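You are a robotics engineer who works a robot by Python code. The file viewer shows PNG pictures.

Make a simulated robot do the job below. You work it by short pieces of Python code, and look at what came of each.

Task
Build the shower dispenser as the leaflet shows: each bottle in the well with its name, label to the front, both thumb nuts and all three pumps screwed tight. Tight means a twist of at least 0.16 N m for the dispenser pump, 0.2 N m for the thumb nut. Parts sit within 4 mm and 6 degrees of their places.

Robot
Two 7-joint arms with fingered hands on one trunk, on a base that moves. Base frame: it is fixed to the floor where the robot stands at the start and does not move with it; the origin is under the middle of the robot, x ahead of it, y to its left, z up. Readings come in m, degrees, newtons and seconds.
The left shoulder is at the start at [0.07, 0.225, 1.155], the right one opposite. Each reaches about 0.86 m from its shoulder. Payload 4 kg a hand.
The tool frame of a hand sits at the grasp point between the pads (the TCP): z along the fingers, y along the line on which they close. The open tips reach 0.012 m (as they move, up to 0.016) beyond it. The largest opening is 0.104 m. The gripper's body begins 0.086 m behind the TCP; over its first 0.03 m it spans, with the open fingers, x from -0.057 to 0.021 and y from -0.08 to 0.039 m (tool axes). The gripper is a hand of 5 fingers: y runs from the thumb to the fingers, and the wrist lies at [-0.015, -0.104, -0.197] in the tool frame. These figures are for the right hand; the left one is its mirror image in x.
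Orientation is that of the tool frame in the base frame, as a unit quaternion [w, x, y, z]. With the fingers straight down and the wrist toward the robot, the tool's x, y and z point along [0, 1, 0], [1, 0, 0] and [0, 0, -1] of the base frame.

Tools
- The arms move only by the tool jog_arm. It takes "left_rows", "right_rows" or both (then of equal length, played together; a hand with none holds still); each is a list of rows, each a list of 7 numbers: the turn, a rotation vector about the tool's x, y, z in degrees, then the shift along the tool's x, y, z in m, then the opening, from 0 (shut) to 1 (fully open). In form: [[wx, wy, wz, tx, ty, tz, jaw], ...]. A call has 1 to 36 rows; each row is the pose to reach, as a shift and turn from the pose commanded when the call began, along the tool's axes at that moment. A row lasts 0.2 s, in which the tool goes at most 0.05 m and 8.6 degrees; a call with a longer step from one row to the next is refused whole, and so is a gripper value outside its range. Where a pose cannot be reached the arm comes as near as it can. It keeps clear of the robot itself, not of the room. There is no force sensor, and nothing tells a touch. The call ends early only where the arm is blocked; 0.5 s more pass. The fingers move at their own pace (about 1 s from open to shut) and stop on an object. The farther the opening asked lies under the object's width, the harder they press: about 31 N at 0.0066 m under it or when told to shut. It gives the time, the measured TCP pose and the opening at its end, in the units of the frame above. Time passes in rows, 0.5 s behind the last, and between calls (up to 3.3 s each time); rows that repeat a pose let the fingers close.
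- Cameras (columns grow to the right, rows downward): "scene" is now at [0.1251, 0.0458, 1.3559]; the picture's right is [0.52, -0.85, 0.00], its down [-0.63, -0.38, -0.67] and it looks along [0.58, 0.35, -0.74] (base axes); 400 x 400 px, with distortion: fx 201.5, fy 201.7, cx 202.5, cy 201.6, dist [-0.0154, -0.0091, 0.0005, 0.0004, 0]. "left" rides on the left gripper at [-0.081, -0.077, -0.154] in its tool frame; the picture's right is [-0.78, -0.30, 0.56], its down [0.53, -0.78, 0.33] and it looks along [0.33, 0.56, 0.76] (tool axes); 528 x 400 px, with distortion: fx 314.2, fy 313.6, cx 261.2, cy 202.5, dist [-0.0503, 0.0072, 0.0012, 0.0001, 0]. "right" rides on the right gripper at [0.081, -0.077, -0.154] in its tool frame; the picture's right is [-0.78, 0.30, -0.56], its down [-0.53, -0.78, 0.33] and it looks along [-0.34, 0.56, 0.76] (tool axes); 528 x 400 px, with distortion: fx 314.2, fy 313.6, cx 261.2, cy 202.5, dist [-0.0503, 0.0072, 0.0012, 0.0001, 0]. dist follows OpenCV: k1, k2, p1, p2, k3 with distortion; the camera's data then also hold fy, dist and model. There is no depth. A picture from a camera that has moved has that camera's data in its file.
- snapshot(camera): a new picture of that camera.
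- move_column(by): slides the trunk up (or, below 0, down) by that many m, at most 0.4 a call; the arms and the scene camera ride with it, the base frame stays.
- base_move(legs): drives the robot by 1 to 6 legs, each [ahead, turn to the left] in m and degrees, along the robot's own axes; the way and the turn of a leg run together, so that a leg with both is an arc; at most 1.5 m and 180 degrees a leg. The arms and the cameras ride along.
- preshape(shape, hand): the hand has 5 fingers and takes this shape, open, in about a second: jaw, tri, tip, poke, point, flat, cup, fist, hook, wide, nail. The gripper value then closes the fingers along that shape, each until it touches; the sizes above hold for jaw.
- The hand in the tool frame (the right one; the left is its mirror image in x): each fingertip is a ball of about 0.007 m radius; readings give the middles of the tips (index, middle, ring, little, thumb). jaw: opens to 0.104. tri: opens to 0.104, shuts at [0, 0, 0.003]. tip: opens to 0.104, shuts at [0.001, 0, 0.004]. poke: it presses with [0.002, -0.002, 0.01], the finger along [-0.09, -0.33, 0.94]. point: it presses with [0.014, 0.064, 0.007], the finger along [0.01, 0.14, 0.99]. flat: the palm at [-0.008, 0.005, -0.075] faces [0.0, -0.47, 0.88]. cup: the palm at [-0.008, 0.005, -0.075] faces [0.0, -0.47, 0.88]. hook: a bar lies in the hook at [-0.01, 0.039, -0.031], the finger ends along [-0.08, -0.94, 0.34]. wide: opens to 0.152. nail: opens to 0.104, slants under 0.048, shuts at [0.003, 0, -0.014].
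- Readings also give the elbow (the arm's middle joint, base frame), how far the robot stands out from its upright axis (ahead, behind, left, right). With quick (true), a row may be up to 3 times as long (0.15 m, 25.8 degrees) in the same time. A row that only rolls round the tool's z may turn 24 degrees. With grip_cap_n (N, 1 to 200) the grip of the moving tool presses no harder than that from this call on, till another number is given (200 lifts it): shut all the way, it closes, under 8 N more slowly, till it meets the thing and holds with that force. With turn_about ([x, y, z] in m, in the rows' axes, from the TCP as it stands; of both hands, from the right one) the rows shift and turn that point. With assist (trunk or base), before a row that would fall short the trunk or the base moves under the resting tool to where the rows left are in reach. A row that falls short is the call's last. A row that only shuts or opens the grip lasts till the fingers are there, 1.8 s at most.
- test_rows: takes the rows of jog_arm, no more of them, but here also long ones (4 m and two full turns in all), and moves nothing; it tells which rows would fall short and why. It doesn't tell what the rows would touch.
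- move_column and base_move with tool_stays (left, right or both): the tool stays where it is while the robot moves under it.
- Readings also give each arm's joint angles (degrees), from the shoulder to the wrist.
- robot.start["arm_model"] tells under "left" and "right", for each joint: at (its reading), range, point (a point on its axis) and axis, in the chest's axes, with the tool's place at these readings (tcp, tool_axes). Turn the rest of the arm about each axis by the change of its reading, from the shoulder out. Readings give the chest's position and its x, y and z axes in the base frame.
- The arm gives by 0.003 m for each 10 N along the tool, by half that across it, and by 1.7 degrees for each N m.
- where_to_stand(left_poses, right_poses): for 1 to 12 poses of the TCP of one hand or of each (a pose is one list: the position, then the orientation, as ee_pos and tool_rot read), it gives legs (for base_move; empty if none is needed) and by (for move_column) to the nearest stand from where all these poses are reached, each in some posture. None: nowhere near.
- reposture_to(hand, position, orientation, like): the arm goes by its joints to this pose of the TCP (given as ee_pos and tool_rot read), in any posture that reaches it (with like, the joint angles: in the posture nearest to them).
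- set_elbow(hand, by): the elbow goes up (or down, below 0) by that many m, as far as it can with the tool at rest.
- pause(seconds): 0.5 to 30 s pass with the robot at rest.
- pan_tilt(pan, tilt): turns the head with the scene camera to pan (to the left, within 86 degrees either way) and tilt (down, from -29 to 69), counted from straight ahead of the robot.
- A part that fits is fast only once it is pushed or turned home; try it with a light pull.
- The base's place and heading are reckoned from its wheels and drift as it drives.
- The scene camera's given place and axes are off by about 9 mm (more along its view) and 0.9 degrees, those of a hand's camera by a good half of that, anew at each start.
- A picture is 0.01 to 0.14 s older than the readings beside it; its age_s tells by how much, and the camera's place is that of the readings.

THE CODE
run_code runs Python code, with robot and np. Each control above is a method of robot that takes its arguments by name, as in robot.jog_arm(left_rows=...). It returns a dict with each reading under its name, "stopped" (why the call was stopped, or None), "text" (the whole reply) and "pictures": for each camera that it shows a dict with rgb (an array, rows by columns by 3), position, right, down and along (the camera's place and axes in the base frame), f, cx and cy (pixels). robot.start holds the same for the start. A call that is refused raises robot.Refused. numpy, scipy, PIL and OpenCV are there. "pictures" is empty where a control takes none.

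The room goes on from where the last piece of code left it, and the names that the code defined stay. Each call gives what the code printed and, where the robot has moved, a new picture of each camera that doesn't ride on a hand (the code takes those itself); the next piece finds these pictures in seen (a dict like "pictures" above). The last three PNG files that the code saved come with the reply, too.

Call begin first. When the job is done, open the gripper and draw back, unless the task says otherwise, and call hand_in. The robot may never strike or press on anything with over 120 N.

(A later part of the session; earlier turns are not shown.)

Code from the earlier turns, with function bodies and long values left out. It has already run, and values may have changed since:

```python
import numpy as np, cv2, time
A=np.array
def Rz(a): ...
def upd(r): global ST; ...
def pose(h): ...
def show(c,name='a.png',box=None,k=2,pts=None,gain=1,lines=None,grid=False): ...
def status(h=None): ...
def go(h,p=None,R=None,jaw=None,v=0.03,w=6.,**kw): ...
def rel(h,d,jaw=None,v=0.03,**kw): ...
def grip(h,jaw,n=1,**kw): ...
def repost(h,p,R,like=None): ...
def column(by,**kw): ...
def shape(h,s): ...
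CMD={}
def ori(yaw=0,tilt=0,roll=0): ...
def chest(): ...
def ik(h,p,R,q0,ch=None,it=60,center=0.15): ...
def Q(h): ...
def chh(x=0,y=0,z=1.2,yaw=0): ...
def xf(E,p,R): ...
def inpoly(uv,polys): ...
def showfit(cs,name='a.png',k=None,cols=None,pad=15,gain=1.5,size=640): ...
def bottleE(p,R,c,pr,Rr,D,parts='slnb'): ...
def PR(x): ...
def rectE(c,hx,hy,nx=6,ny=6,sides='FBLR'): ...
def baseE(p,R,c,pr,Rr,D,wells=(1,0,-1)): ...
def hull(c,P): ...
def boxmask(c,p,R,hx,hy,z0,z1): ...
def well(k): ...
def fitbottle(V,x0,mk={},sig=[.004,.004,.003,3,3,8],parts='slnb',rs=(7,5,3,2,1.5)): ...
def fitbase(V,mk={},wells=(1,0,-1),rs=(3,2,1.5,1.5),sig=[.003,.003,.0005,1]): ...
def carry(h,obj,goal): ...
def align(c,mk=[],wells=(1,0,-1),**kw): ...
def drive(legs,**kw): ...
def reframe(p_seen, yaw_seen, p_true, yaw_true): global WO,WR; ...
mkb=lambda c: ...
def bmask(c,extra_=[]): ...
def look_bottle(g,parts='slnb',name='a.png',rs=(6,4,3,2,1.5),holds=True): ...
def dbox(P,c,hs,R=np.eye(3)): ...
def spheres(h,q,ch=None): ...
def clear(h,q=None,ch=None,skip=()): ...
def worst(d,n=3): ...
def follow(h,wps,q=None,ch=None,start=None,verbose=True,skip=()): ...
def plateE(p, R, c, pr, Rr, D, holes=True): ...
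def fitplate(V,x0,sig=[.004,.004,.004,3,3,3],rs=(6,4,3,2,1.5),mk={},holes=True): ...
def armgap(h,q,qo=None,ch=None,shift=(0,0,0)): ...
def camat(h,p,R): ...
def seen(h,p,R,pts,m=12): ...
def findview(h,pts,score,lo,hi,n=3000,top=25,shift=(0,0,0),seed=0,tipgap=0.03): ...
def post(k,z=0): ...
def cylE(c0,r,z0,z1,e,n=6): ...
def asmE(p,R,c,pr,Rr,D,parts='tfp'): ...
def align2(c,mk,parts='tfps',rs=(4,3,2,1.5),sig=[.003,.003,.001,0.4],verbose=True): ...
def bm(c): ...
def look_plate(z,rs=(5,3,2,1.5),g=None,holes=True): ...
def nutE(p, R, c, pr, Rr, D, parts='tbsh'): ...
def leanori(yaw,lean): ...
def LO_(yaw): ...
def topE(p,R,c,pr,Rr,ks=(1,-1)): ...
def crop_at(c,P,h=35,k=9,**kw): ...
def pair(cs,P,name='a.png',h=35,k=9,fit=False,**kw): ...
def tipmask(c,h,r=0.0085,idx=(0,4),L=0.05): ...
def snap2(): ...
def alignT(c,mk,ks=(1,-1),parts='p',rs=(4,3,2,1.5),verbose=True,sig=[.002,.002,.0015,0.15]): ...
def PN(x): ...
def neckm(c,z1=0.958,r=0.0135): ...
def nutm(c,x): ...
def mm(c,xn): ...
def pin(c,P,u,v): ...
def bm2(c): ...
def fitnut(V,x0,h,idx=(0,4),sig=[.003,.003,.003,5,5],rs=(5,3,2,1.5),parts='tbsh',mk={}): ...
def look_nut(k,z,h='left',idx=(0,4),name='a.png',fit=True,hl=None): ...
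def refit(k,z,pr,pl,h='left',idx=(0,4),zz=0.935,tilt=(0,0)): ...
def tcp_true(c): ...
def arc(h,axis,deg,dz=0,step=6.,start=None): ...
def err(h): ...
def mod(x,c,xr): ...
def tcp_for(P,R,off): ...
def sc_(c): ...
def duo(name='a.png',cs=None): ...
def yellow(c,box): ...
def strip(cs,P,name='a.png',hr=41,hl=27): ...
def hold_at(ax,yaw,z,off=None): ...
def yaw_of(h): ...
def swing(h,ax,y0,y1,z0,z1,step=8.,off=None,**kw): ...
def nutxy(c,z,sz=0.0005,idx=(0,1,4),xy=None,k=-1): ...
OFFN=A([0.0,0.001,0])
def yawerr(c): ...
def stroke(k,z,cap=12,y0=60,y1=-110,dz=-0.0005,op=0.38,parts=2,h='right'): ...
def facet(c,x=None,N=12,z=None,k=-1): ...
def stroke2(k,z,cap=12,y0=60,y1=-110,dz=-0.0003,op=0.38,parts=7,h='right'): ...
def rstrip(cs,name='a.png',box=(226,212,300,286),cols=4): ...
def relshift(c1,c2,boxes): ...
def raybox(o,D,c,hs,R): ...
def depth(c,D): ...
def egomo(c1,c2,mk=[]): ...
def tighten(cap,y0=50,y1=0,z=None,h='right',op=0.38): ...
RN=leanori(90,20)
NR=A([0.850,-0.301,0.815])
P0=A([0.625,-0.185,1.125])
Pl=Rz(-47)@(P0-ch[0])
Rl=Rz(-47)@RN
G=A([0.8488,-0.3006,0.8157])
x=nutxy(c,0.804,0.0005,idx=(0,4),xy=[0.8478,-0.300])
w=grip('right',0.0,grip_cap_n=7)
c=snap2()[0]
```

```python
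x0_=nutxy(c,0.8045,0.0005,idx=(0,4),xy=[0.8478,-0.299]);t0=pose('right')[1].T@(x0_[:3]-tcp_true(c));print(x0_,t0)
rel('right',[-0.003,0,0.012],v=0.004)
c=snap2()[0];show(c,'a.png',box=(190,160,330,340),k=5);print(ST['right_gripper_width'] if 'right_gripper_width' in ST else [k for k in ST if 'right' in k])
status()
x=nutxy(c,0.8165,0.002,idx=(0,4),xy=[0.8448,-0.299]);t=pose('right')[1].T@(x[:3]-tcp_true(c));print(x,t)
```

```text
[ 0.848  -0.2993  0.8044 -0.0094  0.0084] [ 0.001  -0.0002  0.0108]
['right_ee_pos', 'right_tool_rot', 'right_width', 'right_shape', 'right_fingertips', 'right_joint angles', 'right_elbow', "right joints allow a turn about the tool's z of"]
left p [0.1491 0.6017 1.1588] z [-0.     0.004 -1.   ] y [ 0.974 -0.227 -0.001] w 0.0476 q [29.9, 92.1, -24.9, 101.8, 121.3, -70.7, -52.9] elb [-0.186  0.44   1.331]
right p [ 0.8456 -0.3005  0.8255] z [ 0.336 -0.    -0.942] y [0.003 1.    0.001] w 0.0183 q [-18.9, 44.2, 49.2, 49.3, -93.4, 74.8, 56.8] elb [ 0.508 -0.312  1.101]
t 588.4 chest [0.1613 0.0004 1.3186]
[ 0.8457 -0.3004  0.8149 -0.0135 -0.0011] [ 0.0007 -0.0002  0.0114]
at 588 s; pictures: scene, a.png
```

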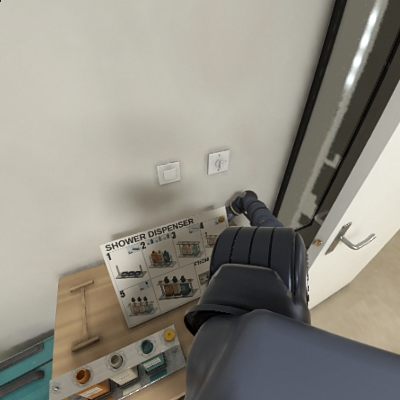

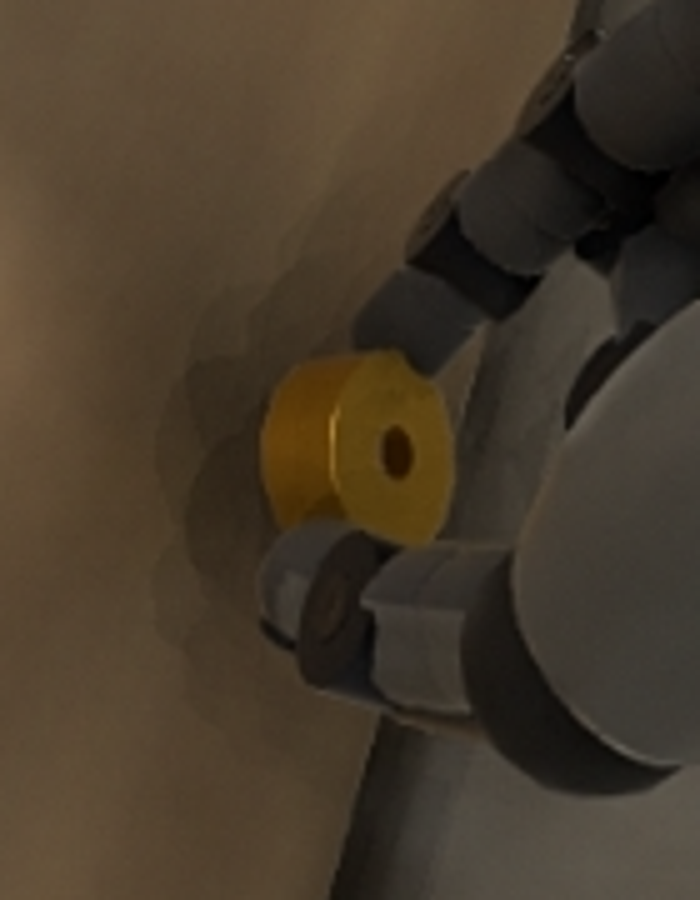

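```python
print(A(ST['right_fingertips'])[[0,4]],ST['right_width'])
for i in range(2):
    r=rel('right',[0,0,0.0001]);robot.pause(seconds=2)
    c=snap2()[0]
    x=nutxy(c,0.815,0.002,idx=(0,4),xy=[0.8457,-0.3004]);t=pose('right')[1].T@(x[:3]-tcp_true(c));print(x,t,A(ST['right_fingertips'])[[0,4]].tolist(),ST['right_width'])
show(c,'a.png',box=(190,160,330,340),k=5,gain=1.6)
```

```text
[[ 0.      0.0167  0.0041]
 [-0.0001 -0.0199  0.0025]] 0.0183
[ 0.8455 -0.3004  0.8152 -0.0116 -0.0012] [ 0.001  -0.0003  0.0112] [[0.0, 0.0167, 0.0041], [-0.0001, -0.0199, 0.0025]] 0.0204
[ 0.8457 -0.3002  0.8149 -0.0116 -0.0009] [ 0.0008 -0.0001  0.0115] [[0.0, 0.0167, 0.0041], [-0.0001, -0.0199, 0.0025]] 0.0204
at 593 s; pictures: scene, a.png
```

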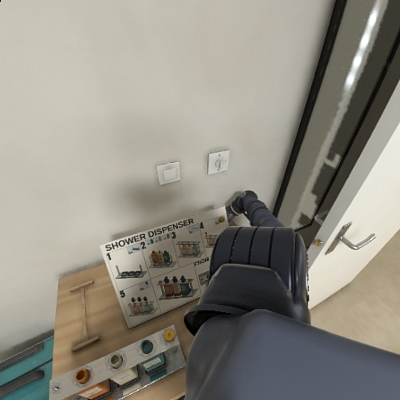

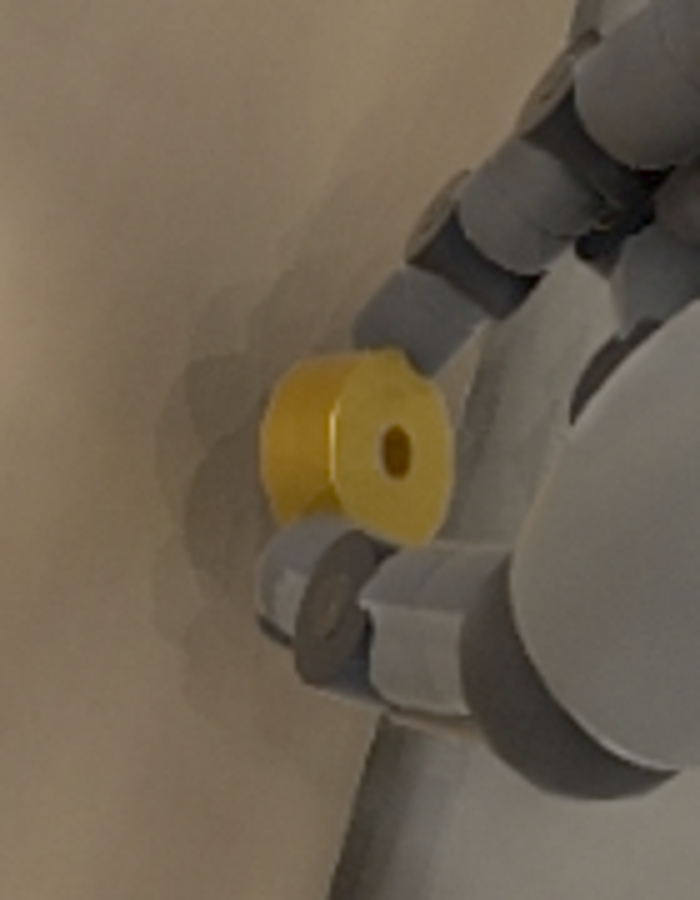

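```python
go('right',G+[0,0,0.0003],RN,v=0.004)
grip('right',0.45)
go('right',G+[0.0003,0,-0.0024],RN,v=0.003)
c=snap2()[0];x=nutxy(c,0.804,0.0005,idx=(0,4),xy=[0.8478,-0.300]);d=pose('right')[1].T@(x[:3]+[0,0,0.005]-tcp_true(c));print(x, tcp_true(c),CMD['right'][0],d)
if abs(d[0])<0.0018:
    w=grip('right',0.0,grip_cap_n=7);print(w,A(ST['right_fingertips'])[[0,4]])
    rel('right',[-0.003,0,0.012],v=0.004)
    c=snap2()[0]
    x=nutxy(c,0.8155,0.002,idx=(0,4),xy=[0.8457,-0.3004]);t=pose('right')[1].T@(x[:3]-tcp_true(c));print(x,t,A(ST['right_fingertips'])[[0,4]].tolist(),ST['right_width'])
show(c,'a.png',box=(190,160,330,340),k=5,gain=1.6)
```

```text
[ 0.8484 -0.3012  0.8038 -0.0033  0.0064] [ 0.8466 -0.3002  0.8117] [ 0.8491 -0.3006  0.8133] [-0.0008 -0.001   0.0034]
0.0268 [[-0.0008  0.0176  0.0042]
 [ 0.     -0.0245  0.0025]]
[ 0.8459 -0.3022  0.8128 -0.0121  0.0049] [ 0.0004 -0.0028  0.0088] [[0.0001, 0.016, 0.0048], [0.0001, -0.0208, 0.0031]] 0.0192
at 599 s; pictures: scene, a.png
```

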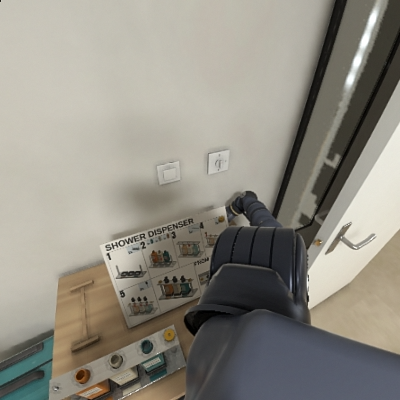

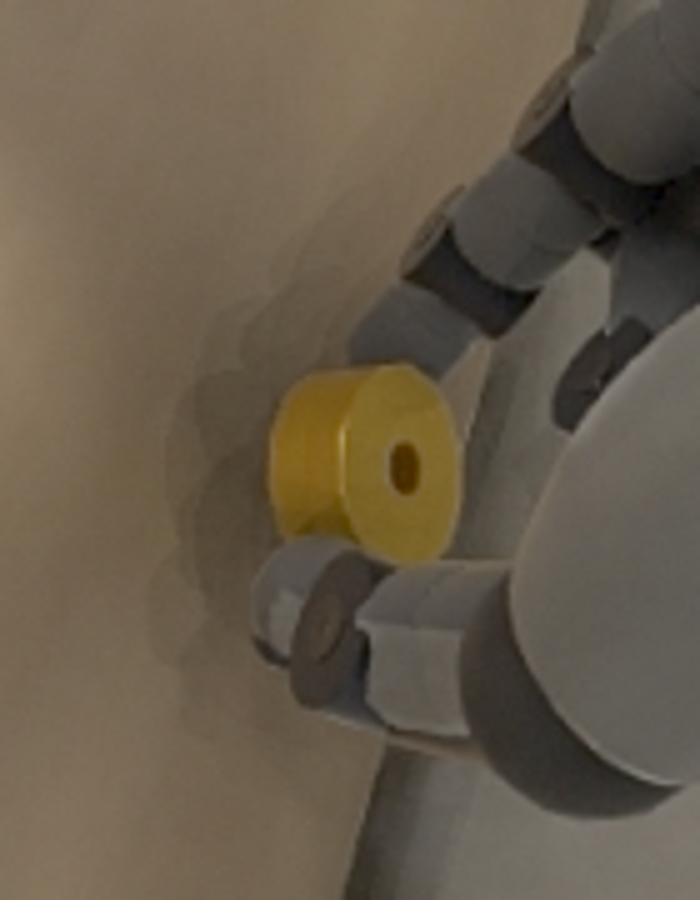

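```python
for p in [(0.841,-0.3046,0.851),(0.828,-0.32,0.87),(0.81,-0.337,0.90),(0.79,-0.35,0.93),(0.755,-0.352,0.98),(0.72,-0.35,1.03),(0.695,-0.335,1.09),(0.66,-0.27,1.115)]:
    go('right',A(p),RN,v=0.012);print(Q('right').round(0),worst(clear('right'))[:2],ST['right_width'])
c=snap2()[0];show(c,'a.png')
for yw in (0,-20,20):
    R2=Rz(yw)@RN;print(yw)
    follow('right',[(A([0.60,-0.21,1.08]),RN),(A([0.52,-0.17,0.98]),R2),(A([0.47,-0.14,0.88]),R2),(A([0.46,-0.14,0.815]),R2)])
```

```text
[-22.  44.  53.  55. -94.  77.  61.] [('palm-strut', 0.022), ('palm-wall', 0.028)] 0.0192
[-27.  43.  57.  59. -92.  79.  62.] [('palm-strut', 0.022), ('palm-wall', 0.041)] 0.0192
[-34.  42.  62.  65. -90.  82.  65.] [('palm-strut', 0.03), ('cam-pumps', 0.051)] 0.0218
[-38.  40.  68.  71. -90.  86.  67.] [('palm-strut', 0.043), ('palm-leaf', 0.049)] 0.0217
[-45.  36.  76.  83. -87.  90.  74.] [('palm-leaf', 0.025), ('fore-door', 0.045)] 0.0217
[-49.  32.  84.  93. -84.  94.  80.] [('fore-door', 0.034), ('palm-leaf', 0.035)] 0.0217
[-53.  31.  91. 102. -79.  98.  89.] [('fore-door', 0.037), ('cam-door', 0.068)] 0.0217
[-53.  27.  93. 119. -77.  97. 101.] [('fore-door', 0.086), ('wrist-door', 0.108)] 0.0217
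0
   [-49  13  87 136 -82  96 104] err 0.0 m 8 el [ 0.28 -0.34  1.11] [('fore-door', 0.104), ('palm-leaf', 0.113), ('wrist-door', 0.121)]
   [-49 -13  72 142 -98  89  84] err 0.0 m 2 el [ 0.17 -0.24  1.1 ] [('palm-pumps', 0.112), ('palm-strut', 0.123), ('palm-leaf', 0.13)]
   [ -58  -22   48  133 -107   69   67] err 0.001 m 1 el [ 0.12 -0.21  1.14] [('palm-disp', 0.085), ('fore-pumps', 0.087), ('wrist-pumps', 0.091)]
   [ -59  -18   40  122 -107   57   61] err 0.001 m 3 el [ 0.13 -0.23  1.14] [('palm-table', 0.05), ('fore-pumps', 0.05), ('wrist-pumps', 0.058)]
-20
   [-49  13  87 136 -82  96 104] err 0.0 m 8 el [ 0.28 -0.34  1.11] [('fore-door', 0.104), ('palm-leaf', 0.113), ('wrist-door', 0.121)]
   [ -48  -22   71  143 -107   79   96] err 0.03 m 1 el [ 0.14 -0.2   1.11] [('palm-pumps', 0.092), ('palm-strut', 0.106), ('wrist-pumps', 0.117)]
   [ -65  -22   37  136 -114   46   84] err 0.03 m 1 el [ 0.1  -0.22  1.17] [('palm-disp', 0.069), ('palm-pumps', 0.102), ('fore-pumps', 0.111)]
   [ -65  -19   31  124 -111   37   77] err 0.03 m 1 el [ 0.11 -0.24  1.17] [('palm-table', 0.05), ('palm-disp', 0.076), ('fore-pumps', 0.086)]
20
   [-49  13  87 136 -82  96 104] err 0.0 m 8 el [ 0.28 -0.34  1.11] [('fore-door', 0.104), ('palm-leaf', 0.113), ('wrist-door', 0.121)]
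   [-52  -3  69 137 -91  95  74] err 0.0 m 7 el [ 0.2  -0.29  1.11] [('palm-pumps', 0.107), ('cam-pumps', 0.111), ('palm-strut', 0.117)]
   [ -55  -14   50  131 -105   82   58] err 0.0 m 8 el [ 0.15 -0.25  1.12] [('cam-pumps', 0.075), ('fore-pumps', 0.076), ('wrist-pumps', 0.081)]
   [ -55  -12   43  120 -107   73   50] err 0.0 m 10 el [ 0.16 -0.25  1.12] [('fore-pumps', 0.031), ('wrist-pumps', 0.039), ('palm-table', 0.05)]
at 611 s; pictures: scene, a.png
```

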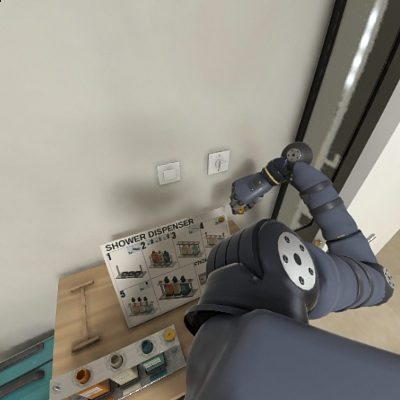

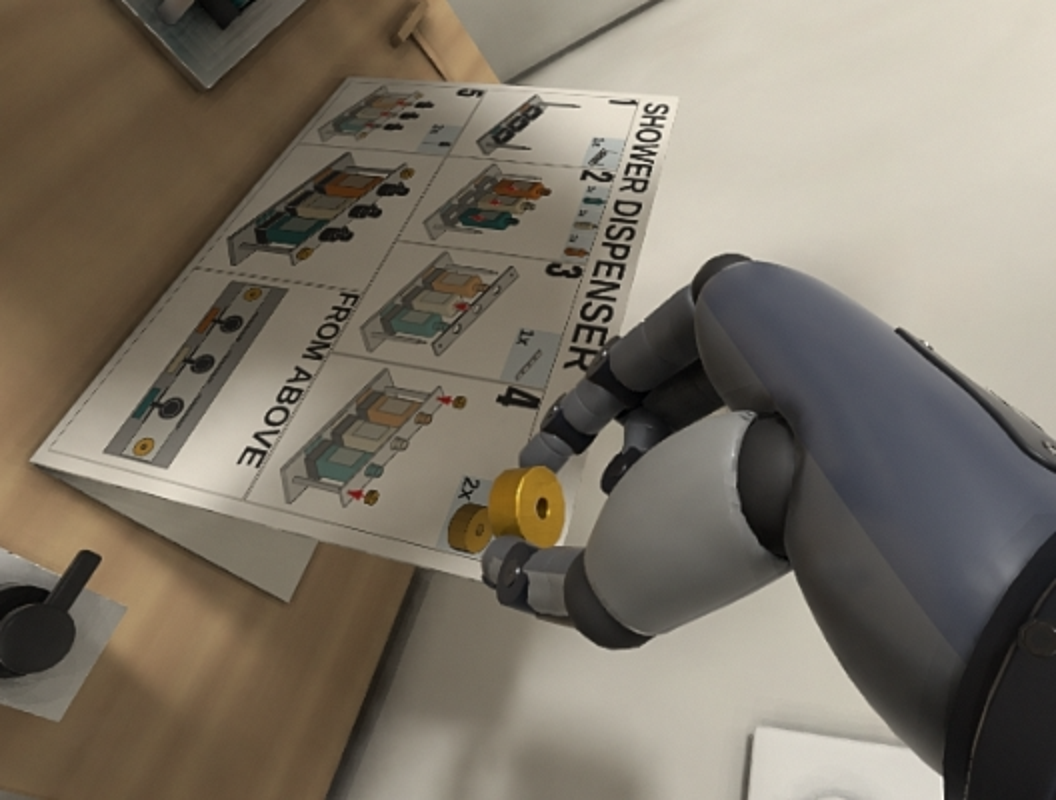

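```python
go('right',P0,RN,v=0.015);q1=Q('right');print(q1.round(0))
for back in (0.15,0.22):
    b=A([0.161,0])-back*A([np.cos(np.radians(47)),np.sin(np.radians(47))])
    print('back',back,b,[worst(clear('right',q1,chh(*(A([0.161,0])+(b-A([0.161,0]))*f),1.319,47)))[0] for f in (0.25,0.5,0.75,1)])
    ch2=chh(*b,1.319,47);Pn=P0+np.r_[b-A([0.161,0]),0]
    for yw in (0,20):
        R2=Rz(yw)@RN;print(yw)
        follow('right',[(A([0.50,-0.22,1.05]),R2),(A([0.48,-0.15,0.95]),R2),(A([0.46,-0.13,0.87]),R2),(A([0.46,-0.13,0.815]),R2)],q=q1,ch=ch2,start=(Pn,RN))
```

```text
[-52.  25.  90. 137. -78.  92. 117.]
back 0.15 [ 0.0587 -0.1097] [('fore-door', 0.118), ('fore-door', 0.101), ('fore-door', 0.085), ('fore-door', 0.067)]
0
   [ -43   14   67  143 -100   88  117] err 0.027 m 1 el [ 0.2  -0.43  1.08] [('fore-door', 0.094), ('wrist-door', 0.102), ('palm-pumps', 0.116)]
   [ -40    2   39  143 -127   77  110] err 0.031 m 1 el [ 0.15 -0.37  1.06] [('palm-pumps', 0.094), ('palm-disp', 0.104), ('wrist-pumps', 0.12)]
   [ -42   -3   28  133 -135   62  102] err 0.031 m 4 el [ 0.12 -0.36  1.06] [('palm-disp', 0.075), ('fore-pumps', 0.088), ('wrist-pumps', 0.096)]
   [ -42   -2   24  123 -133   54   97] err 0.031 m 16 el [ 0.13 -0.36  1.06] [('palm-table', 0.05), ('fore-pumps', 0.058), ('wrist-pumps', 0.066)]
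20
   [-45  22  66 139 -88  92 102] err 0.0 m 5 el [ 0.24 -0.46  1.1 ] [('fore-door', 0.084), ('wrist-door', 0.094), ('palm-pumps', 0.129)]
   [ -41   14   40  138 -112   80   98] err 0.0 m 4 el [ 0.2  -0.42  1.07] [('cam-pumps', 0.105), ('palm-pumps', 0.107), ('palm-disp', 0.108)]
   [ -42    9   28  129 -121   69   89] err 0.0 m 9 el [ 0.18 -0.4   1.07] [('fore-pumps', 0.069), ('palm-disp', 0.072), ('wrist-pumps', 0.082)]
   [ -41    9   24  119 -120   62   82] err 0.0 m 20 el [ 0.18 -0.4   1.06] [('fore-pumps', 0.034), ('wrist-pumps', 0.048), ('palm-table', 0.05)]
back 0.22 [ 0.011  -0.1609] [('fore-door', 0.111), ('fore-door', 0.086), ('fore-door', 0.06), ('fore-door', 0.05)]
0
   [ -36   28   54  142 -109   84  130] err 0.0 m 1 el [ 0.24 -0.49  1.08] [('fore-door', 0.069), ('wrist-door', 0.077), ('palm-door', 0.122)]
   [ -30   15   29  137 -134   76  124] err 0.0 m 2 el [ 0.19 -0.43  1.04] [('palm-disp', 0.104), ('palm-pumps', 0.113), ('fore-pumps', 0.122)]
   [ -31    6   21  128 -142   64  114] err 0.0 m 9 el [ 0.15 -0.4   1.03] [('palm-disp', 0.075), ('fore-pumps', 0.086), ('wrist-pumps', 0.096)]
   [ -31    5   19  118 -141   56  108] err 0.0 m 21 el [ 0.14 -0.4   1.03] [('palm-table', 0.05), ('fore-pumps', 0.058), ('wrist-pumps', 0.066)]
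20
   [-38  35  55 135 -94  86 111] err 0.0 m 6 el [ 0.27 -0.51  1.11] [('fore-door', 0.06), ('wrist-door', 0.068), ('upper-handle', 0.119)]
   [ -33   29   29  131 -115   73  110] err 0.0 m 9 el [ 0.25 -0.48  1.07] [('cam-pumps', 0.105), ('palm-pumps', 0.107), ('palm-disp', 0.108)]
   [ -32   22   18  123 -123   64  103] err 0.0 m 15 el [ 0.22 -0.46  1.05] [('fore-pumps', 0.062), ('palm-disp', 0.072), ('wrist-pumps', 0.082)]
   [ -31   21   14  113 -123   57   96] err 0.0 m 26 el [ 0.22 -0.45  1.05] [('fore-pumps', 0.028), ('wrist-pumps', 0.048), ('palm-table', 0.05)]
at 612 s; pictures: scene
```

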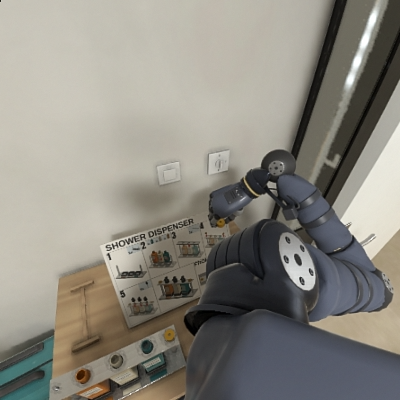

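```python
for bx,cz in ((-0.05,1.319),(-0.12,1.319),(-0.12,1.26)):
  ch2=chh(bx,0,cz,0);Pn=ch2[0]+Pl
  for yw in (-47,-20,0):
        R2=Rz(yw)@RN;print(bx,cz,yw)
        follow('right',[(A([0.28,-0.36,1.05]),R2),(A([0.38,-0.2,0.95]),R2),(A([0.44,-0.14,0.87]),R2),(A([0.44,-0.14,0.815]),R2)],q=q1,ch=ch2,start=(Pn,Rl))
```

```text
-0.05 1.319 -47
   [ -28   33   40  143 -119   84  141] err 0.016 m 1 el [-0.09 -0.42  1.07] [('palm-pumps', 0.175), ('palm-rack', 0.203), ('palm-handle', 0.214)]
   [  -7   11   -4  130 -163   80  143] err 0.016 m 1 el [-0.   -0.29  1.  ] [('palm-pumps', 0.113), ('palm-rack', 0.122), ('palm-disp', 0.149)]
   [   2   14  -21  109 -163   64  155] err 0.049 m 1 el [ 0.05 -0.3   1.  ] [('palm-disp', 0.059), ('palm-table', 0.107), ('wrist-disp', 0.113)]
   [  -1   10  -19  100 -163   55  151] err 0.056 m 1 el [ 0.04 -0.28  0.99] [('palm-table', 0.054), ('palm-disp', 0.058), ('wrist-table', 0.096)]
-0.05 1.319 -20
   [-33  44  43 134 -95  81 115] err 0.0 m 5 el [-0.09 -0.46  1.12] [('palm-pumps', 0.186), ('palm-handle', 0.203), ('palm-rack', 0.212)]
   [  -2   35  -11  125 -132   71  132] err 0.0 m 9 el [ 0.03 -0.41  1.05] [('palm-pumps', 0.097), ('palm-rack', 0.112), ('wrist-pumps', 0.136)]
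   [   7   23  -21  105 -141   63  127] err 0.0 m 23 el [ 0.07 -0.35  1.02] [('palm-disp', 0.079), ('palm-pumps', 0.094), ('palm-rack', 0.101)]
   [   5   21  -23   96 -141   54  122] err 0.0 m 23 el [ 0.07 -0.34  1.01] [('palm-table', 0.05), ('palm-disp', 0.079), ('wrist-table', 0.093)]
-0.05 1.319 0
   [-32  53  40 126 -82  84  96] err 0.0 m 7 el [-0.07 -0.5   1.15] [('palm-pumps', 0.195), ('palm-handle', 0.196), ('palm-door', 0.211)]
   [   8   51  -24  118 -108   62  116] err 0.0 m 17 el [ 0.07 -0.48  1.11] [('palm-pumps', 0.092), ('palm-rack', 0.11), ('wrist-pumps', 0.122)]
   [  19   36  -37   98 -116   57  111] err 0.0 m 32 el [ 0.12 -0.41  1.06] [('palm-disp', 0.085), ('fore-pumps', 0.09), ('palm-pumps', 0.092)]
   [  18   34  -41   89 -114   50  104] err 0.0 m 48 el [ 0.12 -0.4   1.06] [('palm-table', 0.05), ('fore-pumps', 0.06), ('wrist-pumps', 0.068)]
-0.12 1.319 -47
   [ -15   42   26  134 -123   81  147] err 0.0 m 2 el [-0.09 -0.45  1.09] [('palm-pumps', 0.179), ('palm-rack', 0.207), ('palm-handle', 0.219)]
   [   5   15   -9  118 -161   79  147] err 0.0 m 3 el [-0.   -0.31  1.  ] [('palm-pumps', 0.111), ('palm-rack', 0.121), ('palm-disp', 0.151)]
   [  14   14  -24   95 -163   62  156] err 0.021 m 1 el [ 0.05 -0.29  1.01] [('palm-disp', 0.071), ('palm-table', 0.105), ('palm-pumps', 0.108)]
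   [  13   13  -25   87 -163   52  155] err 0.026 m 1 el [ 0.04 -0.29  1.01] [('palm-table', 0.05), ('palm-disp', 0.07), ('wrist-table', 0.093)]
-0.12 1.319 -20
   [-21  57  27 124 -95  72 120] err 0.0 m 6 el [-0.1  -0.51  1.15] [('palm-pumps', 0.186), ('palm-handle', 0.203), ('palm-rack', 0.212)]
   [  14   39  -22  112 -127   66  134] err 0.0 m 20 el [ 0.03 -0.43  1.07] [('palm-pumps', 0.097), ('palm-rack', 0.112), ('wrist-pumps', 0.136)]
   [  21   25  -31   90 -134   57  128] err 0.0 m 30 el [ 0.08 -0.36  1.04] [('palm-disp', 0.079), ('palm-pumps', 0.094), ('palm-rack', 0.101)]
   [  20   23  -33   81 -133   49  122] err 0.0 m 30 el [ 0.07 -0.35  1.04] [('palm-table', 0.05), ('palm-disp', 0.079), ('wrist-table', 0.093)]
-0.12 1.319 0
   [-19  66  21 116 -78  73  97] err 0.0 m 7 el [-0.07 -0.53  1.19] [('palm-pumps', 0.195), ('palm-handle', 0.196), ('palm-door', 0.211)]
   [  25   49  -36  104 -103   61  112] err 0.0 m 28 el [ 0.06 -0.47  1.12] [('palm-pumps', 0.092), ('palm-rack', 0.11), ('wrist-pumps', 0.122)]
   [  33   33  -46   82 -107   54  106] err 0.0 m 46 el [ 0.12 -0.39  1.09] [('palm-disp', 0.085), ('fore-pumps', 0.09), ('palm-pumps', 0.092)]
   [  32   31  -50   73 -104   48   98] err 0.0 m 54 el [ 0.12 -0.38  1.08] [('palm-table', 0.05), ('fore-pumps', 0.06), ('wrist-pumps', 0.068)]
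-0.12 1.26 -47
   [ -15   57   30  137 -113   79  158] err 0.0 m 2 el [-0.08 -0.51  1.09] [('palm-pumps', 0.179), ('palm-rack', 0.207), ('palm-handle', 0.219)]
   [  12   20  -12  123 -156   87  155] err 0.0 m 8 el [ 0.04 -0.34  0.96] [('palm-pumps', 0.111), ('palm-rack', 0.121), ('palm-disp', 0.151)]
   [  17   15  -23  103 -163   72  157] err 0.011 m 1 el [ 0.06 -0.3   0.96] [('palm-disp', 0.075), ('palm-table', 0.105), ('palm-pumps', 0.106)]
   [  15   15  -25   96 -163   62  158] err 0.017 m 1 el [ 0.05 -0.3   0.96] [('palm-table', 0.05), ('palm-disp', 0.073), ('wrist-table', 0.093)]
-0.12 1.26 -20
   [-23  66  35 126 -87  72 125] err 0.0 m 6 el [-0.08 -0.53  1.14] [('palm-pumps', 0.186), ('palm-handle', 0.203), ('palm-rack', 0.212)]
   [  24   48  -29  117 -121   66  144] err 0.0 m 17 el [ 0.06 -0.46  1.06] [('palm-pumps', 0.097), ('palm-rack', 0.112), ('wrist-pumps', 0.136)]
   [  26   30  -34   98 -132   62  136] err 0.0 m 30 el [ 0.09 -0.38  1.01] [('palm-disp', 0.079), ('palm-pumps', 0.094), ('palm-rack', 0.101)]
   [  23   28  -35   91 -133   56  131] err 0.0 m 31 el [ 0.08 -0.37  0.99] [('palm-table', 0.05), ('palm-disp', 0.079), ('wrist-table', 0.093)]
-0.12 1.26 0
   [-22  73  30 118 -71  74 101] err 0.0 m 7 el [-0.07 -0.54  1.17] [('palm-pumps', 0.195), ('palm-handle', 0.196), ('palm-door', 0.211)]
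   [-63 132  30 109 -28  13  82] err 0.0 m 3 el [ 0.16 -0.47  1.35] [('palm-pumps', 0.092), ('palm-rack', 0.11), ('wrist-pumps', 0.122)]
   [-65 146  36  95   0   9  58] err 0.165 m 1 el [ 0.21 -0.4   1.36] [('palm-pumps', 0.105), ('palm-rack', 0.119), ('palm-disp', 0.121)]
   [-65 145  38  94  15   5  38] err 0.252 m 1 el [ 0.21 -0.4   1.36] [('palm-disp', 0.125), ('palm-pumps', 0.15), ('cam-pumps', 0.156)]
at 612 s; pictures: none, as the robot has not moved
```

```python
robot.pan_tilt(pan=-20,tilt=50)
drive([[0,-25]]);print(worst(clear('right')))
drive([[0,-22]]);print(worst(clear('right')))
drive([[-0.28,0]]);status()
R2=Rz(-10)@RN
wps=[(A([0.22,-0.40,1.08]),R2),(A([0.30,-0.33,1.04]),R2),(A([0.38,-0.2,0.95]),R2),(A([0.44,-0.14,0.87]),R2),(A([0.44,-0.14,0.83]),R2)]
follow('right',wps)
c=snap2()[0];show(c,'a.png')
```

```text
chest [0.1615 0.002  1.3187] heading 22.08
[('fore-door', 0.068), ('wrist-door', 0.076), ('palm-door', 0.079)]
chest [0.1617 0.0021 1.3187] heading -0.34
[('palm-door', 0.113), ('wrist-door', 0.17), ('palm-handle', 0.171)]
chest [-0.1195  0.001   1.3191] heading -0.25
left p [0.3124 0.4181 1.1596] z [ 0.003  0.008 -1.   ] y [ 0.497 -0.868 -0.005] w 0.0476 q [29.9, 92.3, -25.0, 101.9, 121.4, -70.6, -53.0] elb [-0.032  0.555  1.33 ]
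right p [ 0.0602 -0.466   1.1249] z [ 0.231 -0.246 -0.941] y [0.735 0.678 0.003] w 0.0217 q [-51.7, 25.0, 89.6, 136.8, -78.1, 92.1, 116.7] elb [-0.279 -0.381  1.142]
t 620.0 chest [-0.1195  0.001   1.3191]
   [-33  54  48 123 -81  84 103] err 0.0 m 8 el [-0.14 -0.5   1.16] [('palm-handle', 0.233), ('palm-pumps', 0.254), ('palm-door', 0.259)]
   [-14  69  10 120 -87  61 113] err 0.0 m 21 el [-0.06 -0.53  1.21] [('palm-pumps', 0.172), ('palm-rack', 0.198), ('palm-handle', 0.206)]
   [  21   47  -32  108 -114   60  125] err 0.0 m 25 el [ 0.05 -0.46  1.11] [('palm-pumps', 0.094), ('palm-rack', 0.11), ('wrist-pumps', 0.129)]
   [  28   31  -41   87 -119   53  119] err 0.0 m 42 el [ 0.1  -0.39  1.07] [('palm-disp', 0.082), ('palm-pumps', 0.092), ('palm-rack', 0.101)]
   [  27   30  -43   80 -118   48  114] err 0.0 m 46 el [ 0.1  -0.38  1.07] [('palm-table', 0.065), ('palm-disp', 0.082), ('fore-pumps', 0.084)]
at 620 s; pictures: scene, a.png
```

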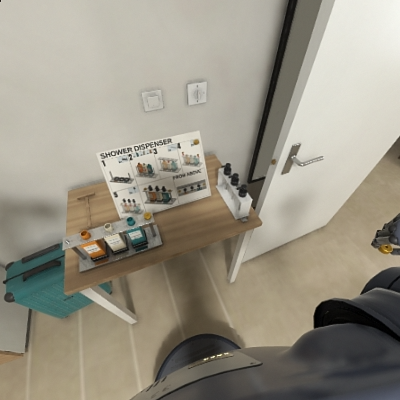

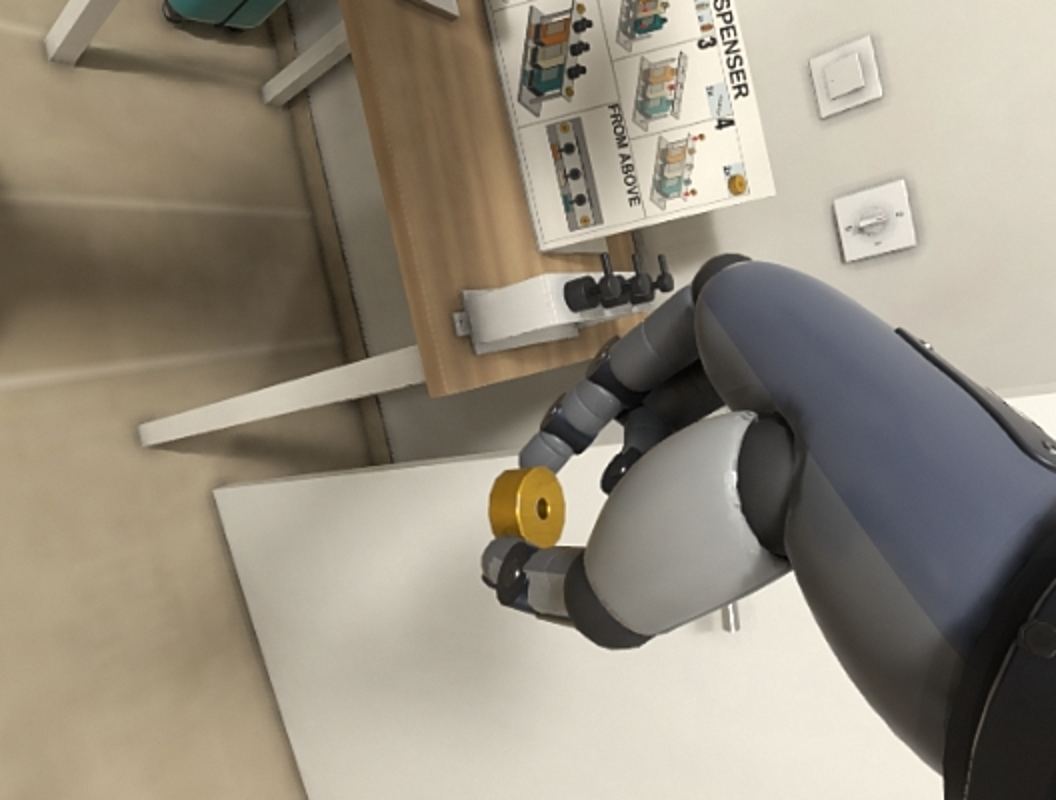

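```python
for w in wps:
    go('right',*w,v=0.025);print(Q('right').round(0),worst(clear('right'))[:2],ST['right_width'])
c=snap2()[0];show(c,'a.png')
g=tcp_true(c)+pose('right')[1]@t
x=nutxy(c,g[2],0.002,idx=(0,4),xy=g[:2]);print(g,x,tcp_true(c),CMD['right'][0])
```

```text
[-38.  57.  50. 124. -79.  80. 102.] [('palm-handle', 0.231), ('palm-pumps', 0.252)] 0.0202
[-19.  80.   8. 120. -80.  50. 112.] [('palm-pumps', 0.171), ('palm-rack', 0.197)] 0.0179
[  21.   47.  -32.  108. -114.   60.  126.] [('palm-pumps', 0.093), ('palm-rack', 0.11)] 0.0216
[  28.   31.  -40.   87. -120.   54.  118.] [('palm-disp', 0.083), ('fore-pumps', 0.103)] 0.0196
[  26.   29.  -40.   80. -119.   50.  113.] [('palm-table', 0.066), ('fore-pumps', 0.082)] 0.0199
[ 0.442  -0.1425  0.8216] [ 0.4445 -0.1412  0.8194 -0.0102  0.019 ] [ 0.4399 -0.1393  0.83  ] [ 0.44 -0.14  0.83]
at 629 s; pictures: scene, a.png
```

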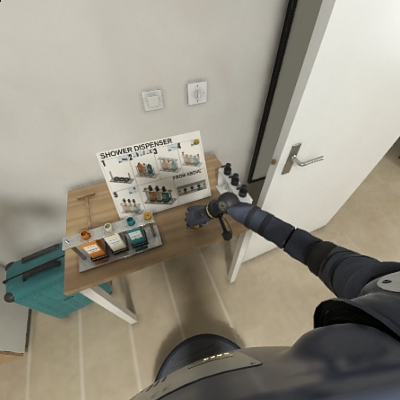

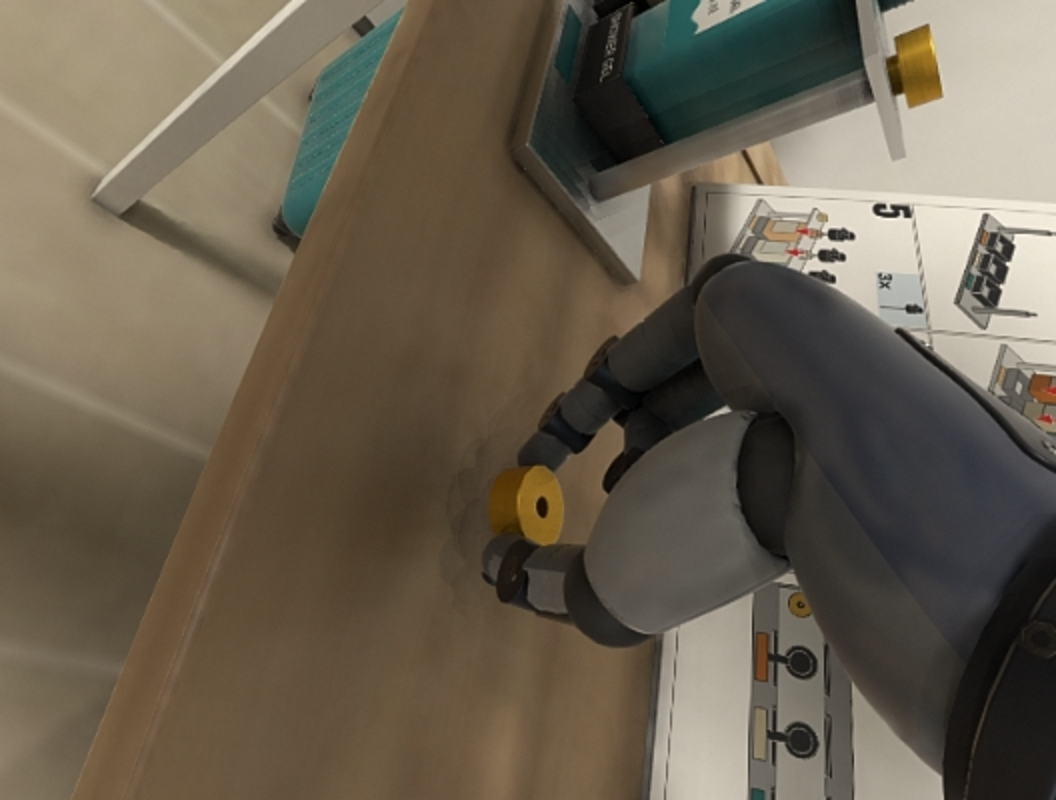

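```python
go('right',A([0.44,-0.14,0.8132]),R2,v=0.004)
c=snap2()[0];g=tcp_true(c)+pose('right')[1]@t
x=nutxy(c,g[2],0.002,idx=(0,4),xy=g[:2]);print(g,x,tcp_true(c),CMD['right'][0],err('right'))
grip('right',0.5)
rel('right',[-0.005,0,0.03],v=0.008)
c=snap2()[0];show(c,'a.png')
XS=nutxy(c,0.8043,0.0005,idx=(0,4),xy=x[:2]);print(XS)
rel('right',[-0.02,0,0.12],v=0.025)
wps=[(A([0.38,-0.17,1.08]),R2)]
follow('right',wps)
status()
```

```text
[ 0.4415 -0.143   0.8055] [ 0.4435 -0.1419  0.8037 -0.0089  0.0198] [ 0.4394 -0.1398  0.8139] [ 0.44   -0.14    0.8132] (array([ 0.1248, -1.5072,  1.6   ]), array([-0.01  ,  0.1015, -0.0842]))
[ 0.4423 -0.1426  0.8045  0.0033 -0.0086]
   [  36   46  -31  118 -110   76  141] err 0.0 m 26 el [ 0.1  -0.46  1.14] [('palm-disp', 0.127), ('palm-pumps', 0.148), ('palm-rack', 0.172)]
left p [0.3147 0.4193 1.1595] z [ 0.003  0.008 -1.   ] y [ 0.497 -0.868 -0.005] w 0.0476 q [29.8, 92.3, -25.0, 101.9, 121.4, -70.5, -53.1] elb [-0.032  0.555  1.331]
right p [ 0.4158 -0.1397  0.9614] z [ 0.339 -0.061 -0.939] y [ 0.175  0.985 -0.001] w 0.0523 q [29.6, 36.6, -37.0, 103.6, -120.5, 64.5, 130.7] elb [ 0.099 -0.41   1.093]
t 635.1 chest [-0.1177  0.0006  1.3204]
at 635 s; pictures: scene, a.png
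```

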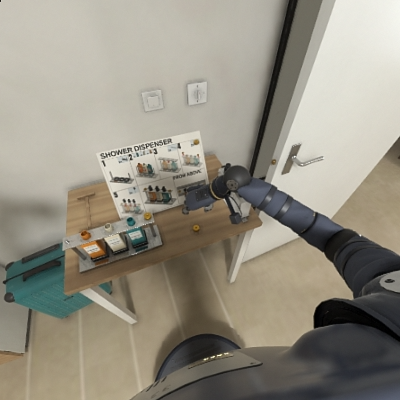

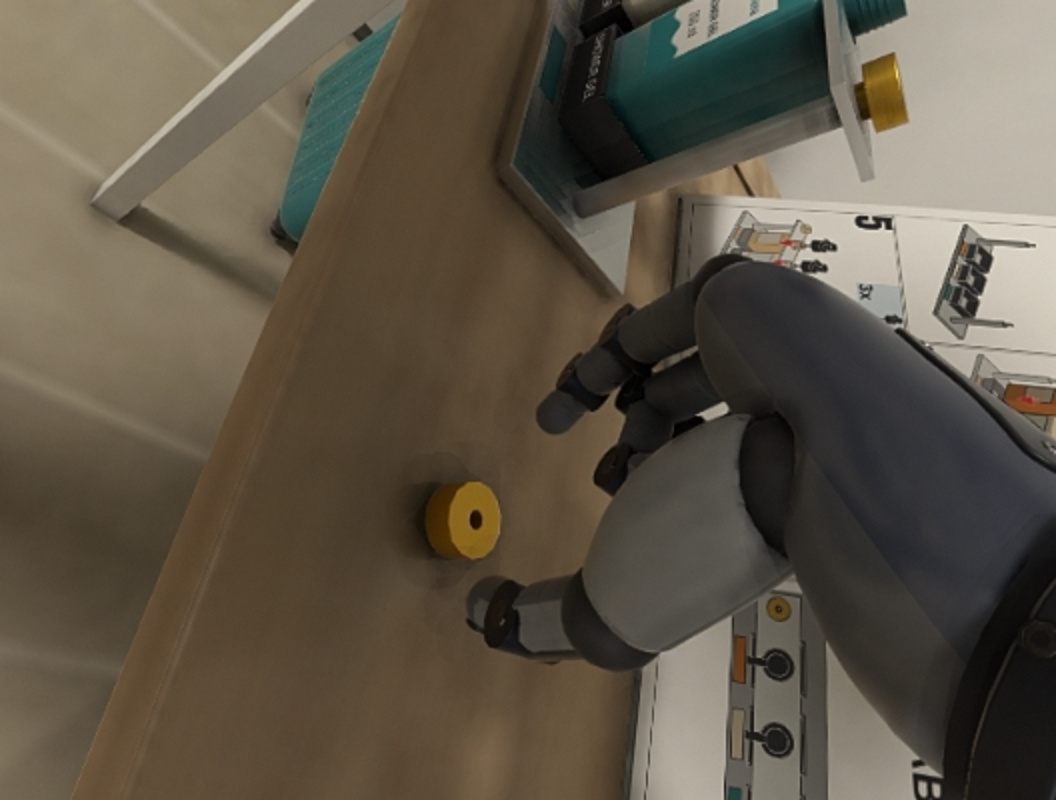

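```python
go('right',A([0.38,-0.17,1.08]),R2,v=0.025)
drive([[-0.19,0]])
cp,cR=chest()
shape('right','tri');grip('right',0.5)
r=repost('right',cp+cR@A([0.454,-0.14,-0.14]),cR@ori(20),like=[81,52,-63,130,-112,88,-126])
status()
q=Q('right')
print([worst(clear('right',q,chh(x,0,1.26,0)))[0] for x in (-0.1,-0.014)])
```

```text
chest [-0.3011  0.0014  1.3208] heading 0.07
left p [0.1244 0.4221 1.1587] z [ 0.002  0.006 -1.   ] y [ 0.501 -0.865 -0.004] w 0.0476 q [29.8, 92.3, -25.1, 101.9, 121.5, -70.4, -53.2] elb [-0.225  0.556  1.331]
right p [ 0.1518 -0.1383  1.1791] z [-0.003  0.001 -1.   ] y [ 0.94   0.342 -0.002] w 0.0523 q [78.6, 52.6, -64.7, 131.2, -115.1, 85.6, -125.3] elb [-0.019 -0.473  1.289]
t 646.6 chest [-0.3049  0.0004  1.3207]
[('palm-disp', 0.238), ('upper-door', 0.174)]
at 647 s; pictures: scene
```

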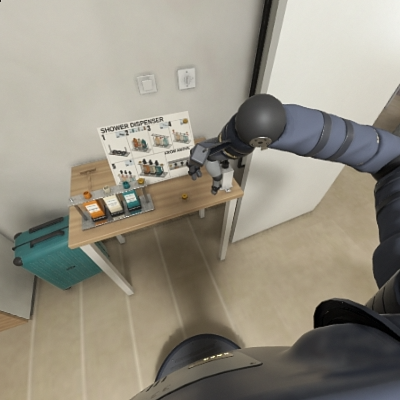

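```python
drive([[0.291,0]]);column(-0.06);robot.pan_tilt(pan=0,tilt=50)
wps=[(A([0.44,-0.142,1.0]),ori(20)),(A([0.4423,-0.1426,0.85]),ori(20))]
follow('right',wps)
for w in wps: go('right',*w,v=0.025)
c=snap2()[0];show(c,'a.png');XS=nutxy(c,0.8043,0.0005,xy=XS[:2]);print(XS,tcp_true(c),CMD['right'][0]);status()
qA=A([90.2, 9.8, -110.1, 107.3, -130.7, 85.1, -64.0])
def yawrange(P,ch,q=qA,y0=-10):
    out=[]
    q0_,e,m,el=ik('right',P,ori(y0+np.degrees(np.arctan2(ch[1][1,0],ch[1][0,0]))),q,ch)
    hd=np.degrees(np.arctan2(ch[1][1,0],ch[1][0,0]))
    for sg in (1,-1):
        qq=q0_;y=y0+hd;last=None
        for i in range(40):
            y+=sg*5;qq,e,m,el=ik('right',P,ori(y),qq,ch)
            if e>0.0005 or m<2.5: break
            last=y
        out.append(last)
    return out
print(yawrange(post(-1,0.95),chh(-0.014,0,1.26,0)))
for b in [(-0.014,0,20),(-0.014,0,30),(-0.014,0,35),(0.03,0.03,30),(-0.014,0.27,0),(0.03,0.1,20)]:
    print(b,yawrange(post(1,0.95),chh(b[0],b[1],1.26,b[2])))
```

```text
chest [-0.0127  0.0006  1.3199] heading 0.04
   [  71   56  -83  131 -135   70 -120] err 0.0 m 12 el [ 0.25 -0.49  1.2 ] [('palm-disp', 0.144), ('palm-pumps', 0.144), ('palm-rack', 0.168)]
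   [  55   51  -91  118 -158   56 -115] err 0.0 m 6 el [ 0.24 -0.47  1.13] [('palm-table', 0.09), ('palm-rack', 0.102), ('palm-disp', 0.11)]
[ 0.4424 -0.1438  0.8046 -0.0059 -0.0018] [ 0.4432 -0.1403  0.8488] [ 0.4423 -0.1426  0.85  ]
left p [0.415  0.4197 1.0996] z [ 0.002  0.006 -1.   ] y [ 0.501 -0.865 -0.004] w 0.0476 q [30.7, 92.3, -26.3, 101.8, 121.4, -70.2, -53.4] elb [0.067 0.555 1.274]
right p [ 0.443  -0.1421  0.8479] z [ 0.003  0.003 -1.   ] y [0.94  0.34  0.004] w 0.0523 q [46.9, 50.6, -81.8, 117.3, -158.1, 57.5, -119.8] elb [ 0.222 -0.467  1.111]
t 654.8 chest [-0.0155  0.0004  1.262 ]
[np.float64(70.0), np.float64(-210.0)]
(-0.014, 0, 20) [np.float64(80.0), np.float64(-30.000000000000004)]
(-0.014, 0, 30) [np.float64(85.0), np.float64(-80.0)]
(-0.014, 0, 35) [np.float64(90.0), np.float64(-100.0)]
(0.03, 0.03, 30) [np.float64(95.0), np.float64(-180.0)]
(-0.014, 0.27, 0) [np.float64(70.0), np.float64(-210.0)]
(0.03, 0.1, 20) [np.float64(90.0), np.float64(-190.0)]
at 655 s; pictures: scene, a.png
```

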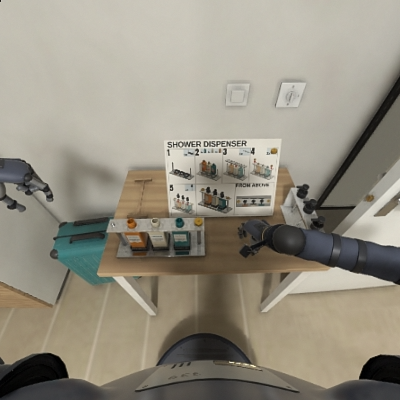

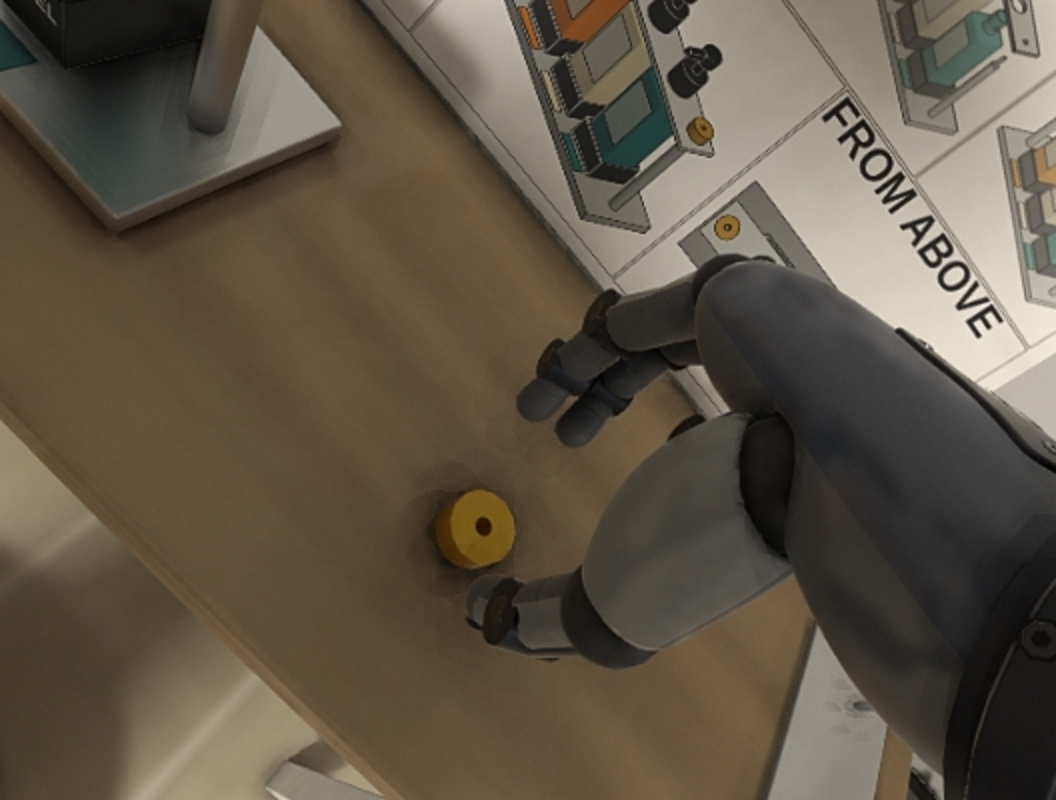

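```python
for yw in (20,40):
    follow('right',[(A([0.442,-0.145,0.835]),ori(yw)),(A([0.442,-0.145,0.8143]),ori(yw))])
Rg=ori(40)
go('right',A([0.4415,-0.1461,0.83])-Rg@OFFN,Rg,v=0.01,jaw=0.4)
c=snap2()[0];XS=nutxy(c,0.8043,0.0005,xy=XS[:2]);print(XS,tcp_true(c),CMD['right'][0],Q('right'))
d=XS[:3]-Rg@OFFN-tcp_true(c);d[2]=0.8143-tcp_true(c)[2];print(d)
rel('right',d,v=0.005)
c=snap2()[0];XS=nutxy(c,0.8043,0.0005,xy=XS[:2]);print(XS,tcp_true(c),pose('right')[1].T@(XS[:3]-tcp_true(c)),Q('right'))
show(c,'a.png',box=(190,160,330,340),k=5,gain=1.4)
```

```text
[  46   50  -83  116 -159   56 -119] err 0.0 m 5 el [ 0.22 -0.47  1.11] [('palm-table', 0.075), ('palm-rack', 0.097), ('palm-leaf', 0.104)]
   [  44   49  -83  113 -162   54 -119] err 0.0 m 2 el [ 0.22 -0.46  1.1 ] [('palm-table', 0.054), ('palm-leaf', 0.093), ('wrist-table', 0.094)]
   [  55   53  -91  112 -144   39 -143] err 0.0 m 12 el [ 0.23 -0.48  1.14] [('palm-table', 0.075), ('palm-rack', 0.086), ('fore-pumps', 0.092)]
   [  54   52  -92  109 -147   37 -141] err 0.0 m 17 el [ 0.23 -0.47  1.13] [('palm-table', 0.054), ('fore-pumps', 0.083), ('palm-rack', 0.084)]
[ 0.442  -0.1437  0.8046 -0.0034 -0.0026] [ 0.4408 -0.1458  0.8288] [ 0.4407 -0.1467  0.83  ] [  52.5   53.5  -89.1  111.4 -144.7   39.2 -143.9]
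[ 0.0005  0.0014 -0.0145]
[ 0.4409 -0.1437  0.8046 -0.0006 -0.0034] [ 0.4404 -0.1437  0.8143] [-0.0003  0.0003  0.0097] [  51.    52.2  -89.1  109.4 -146.3   38.1 -143.4]
at 657 s; pictures: scene, a.png
```

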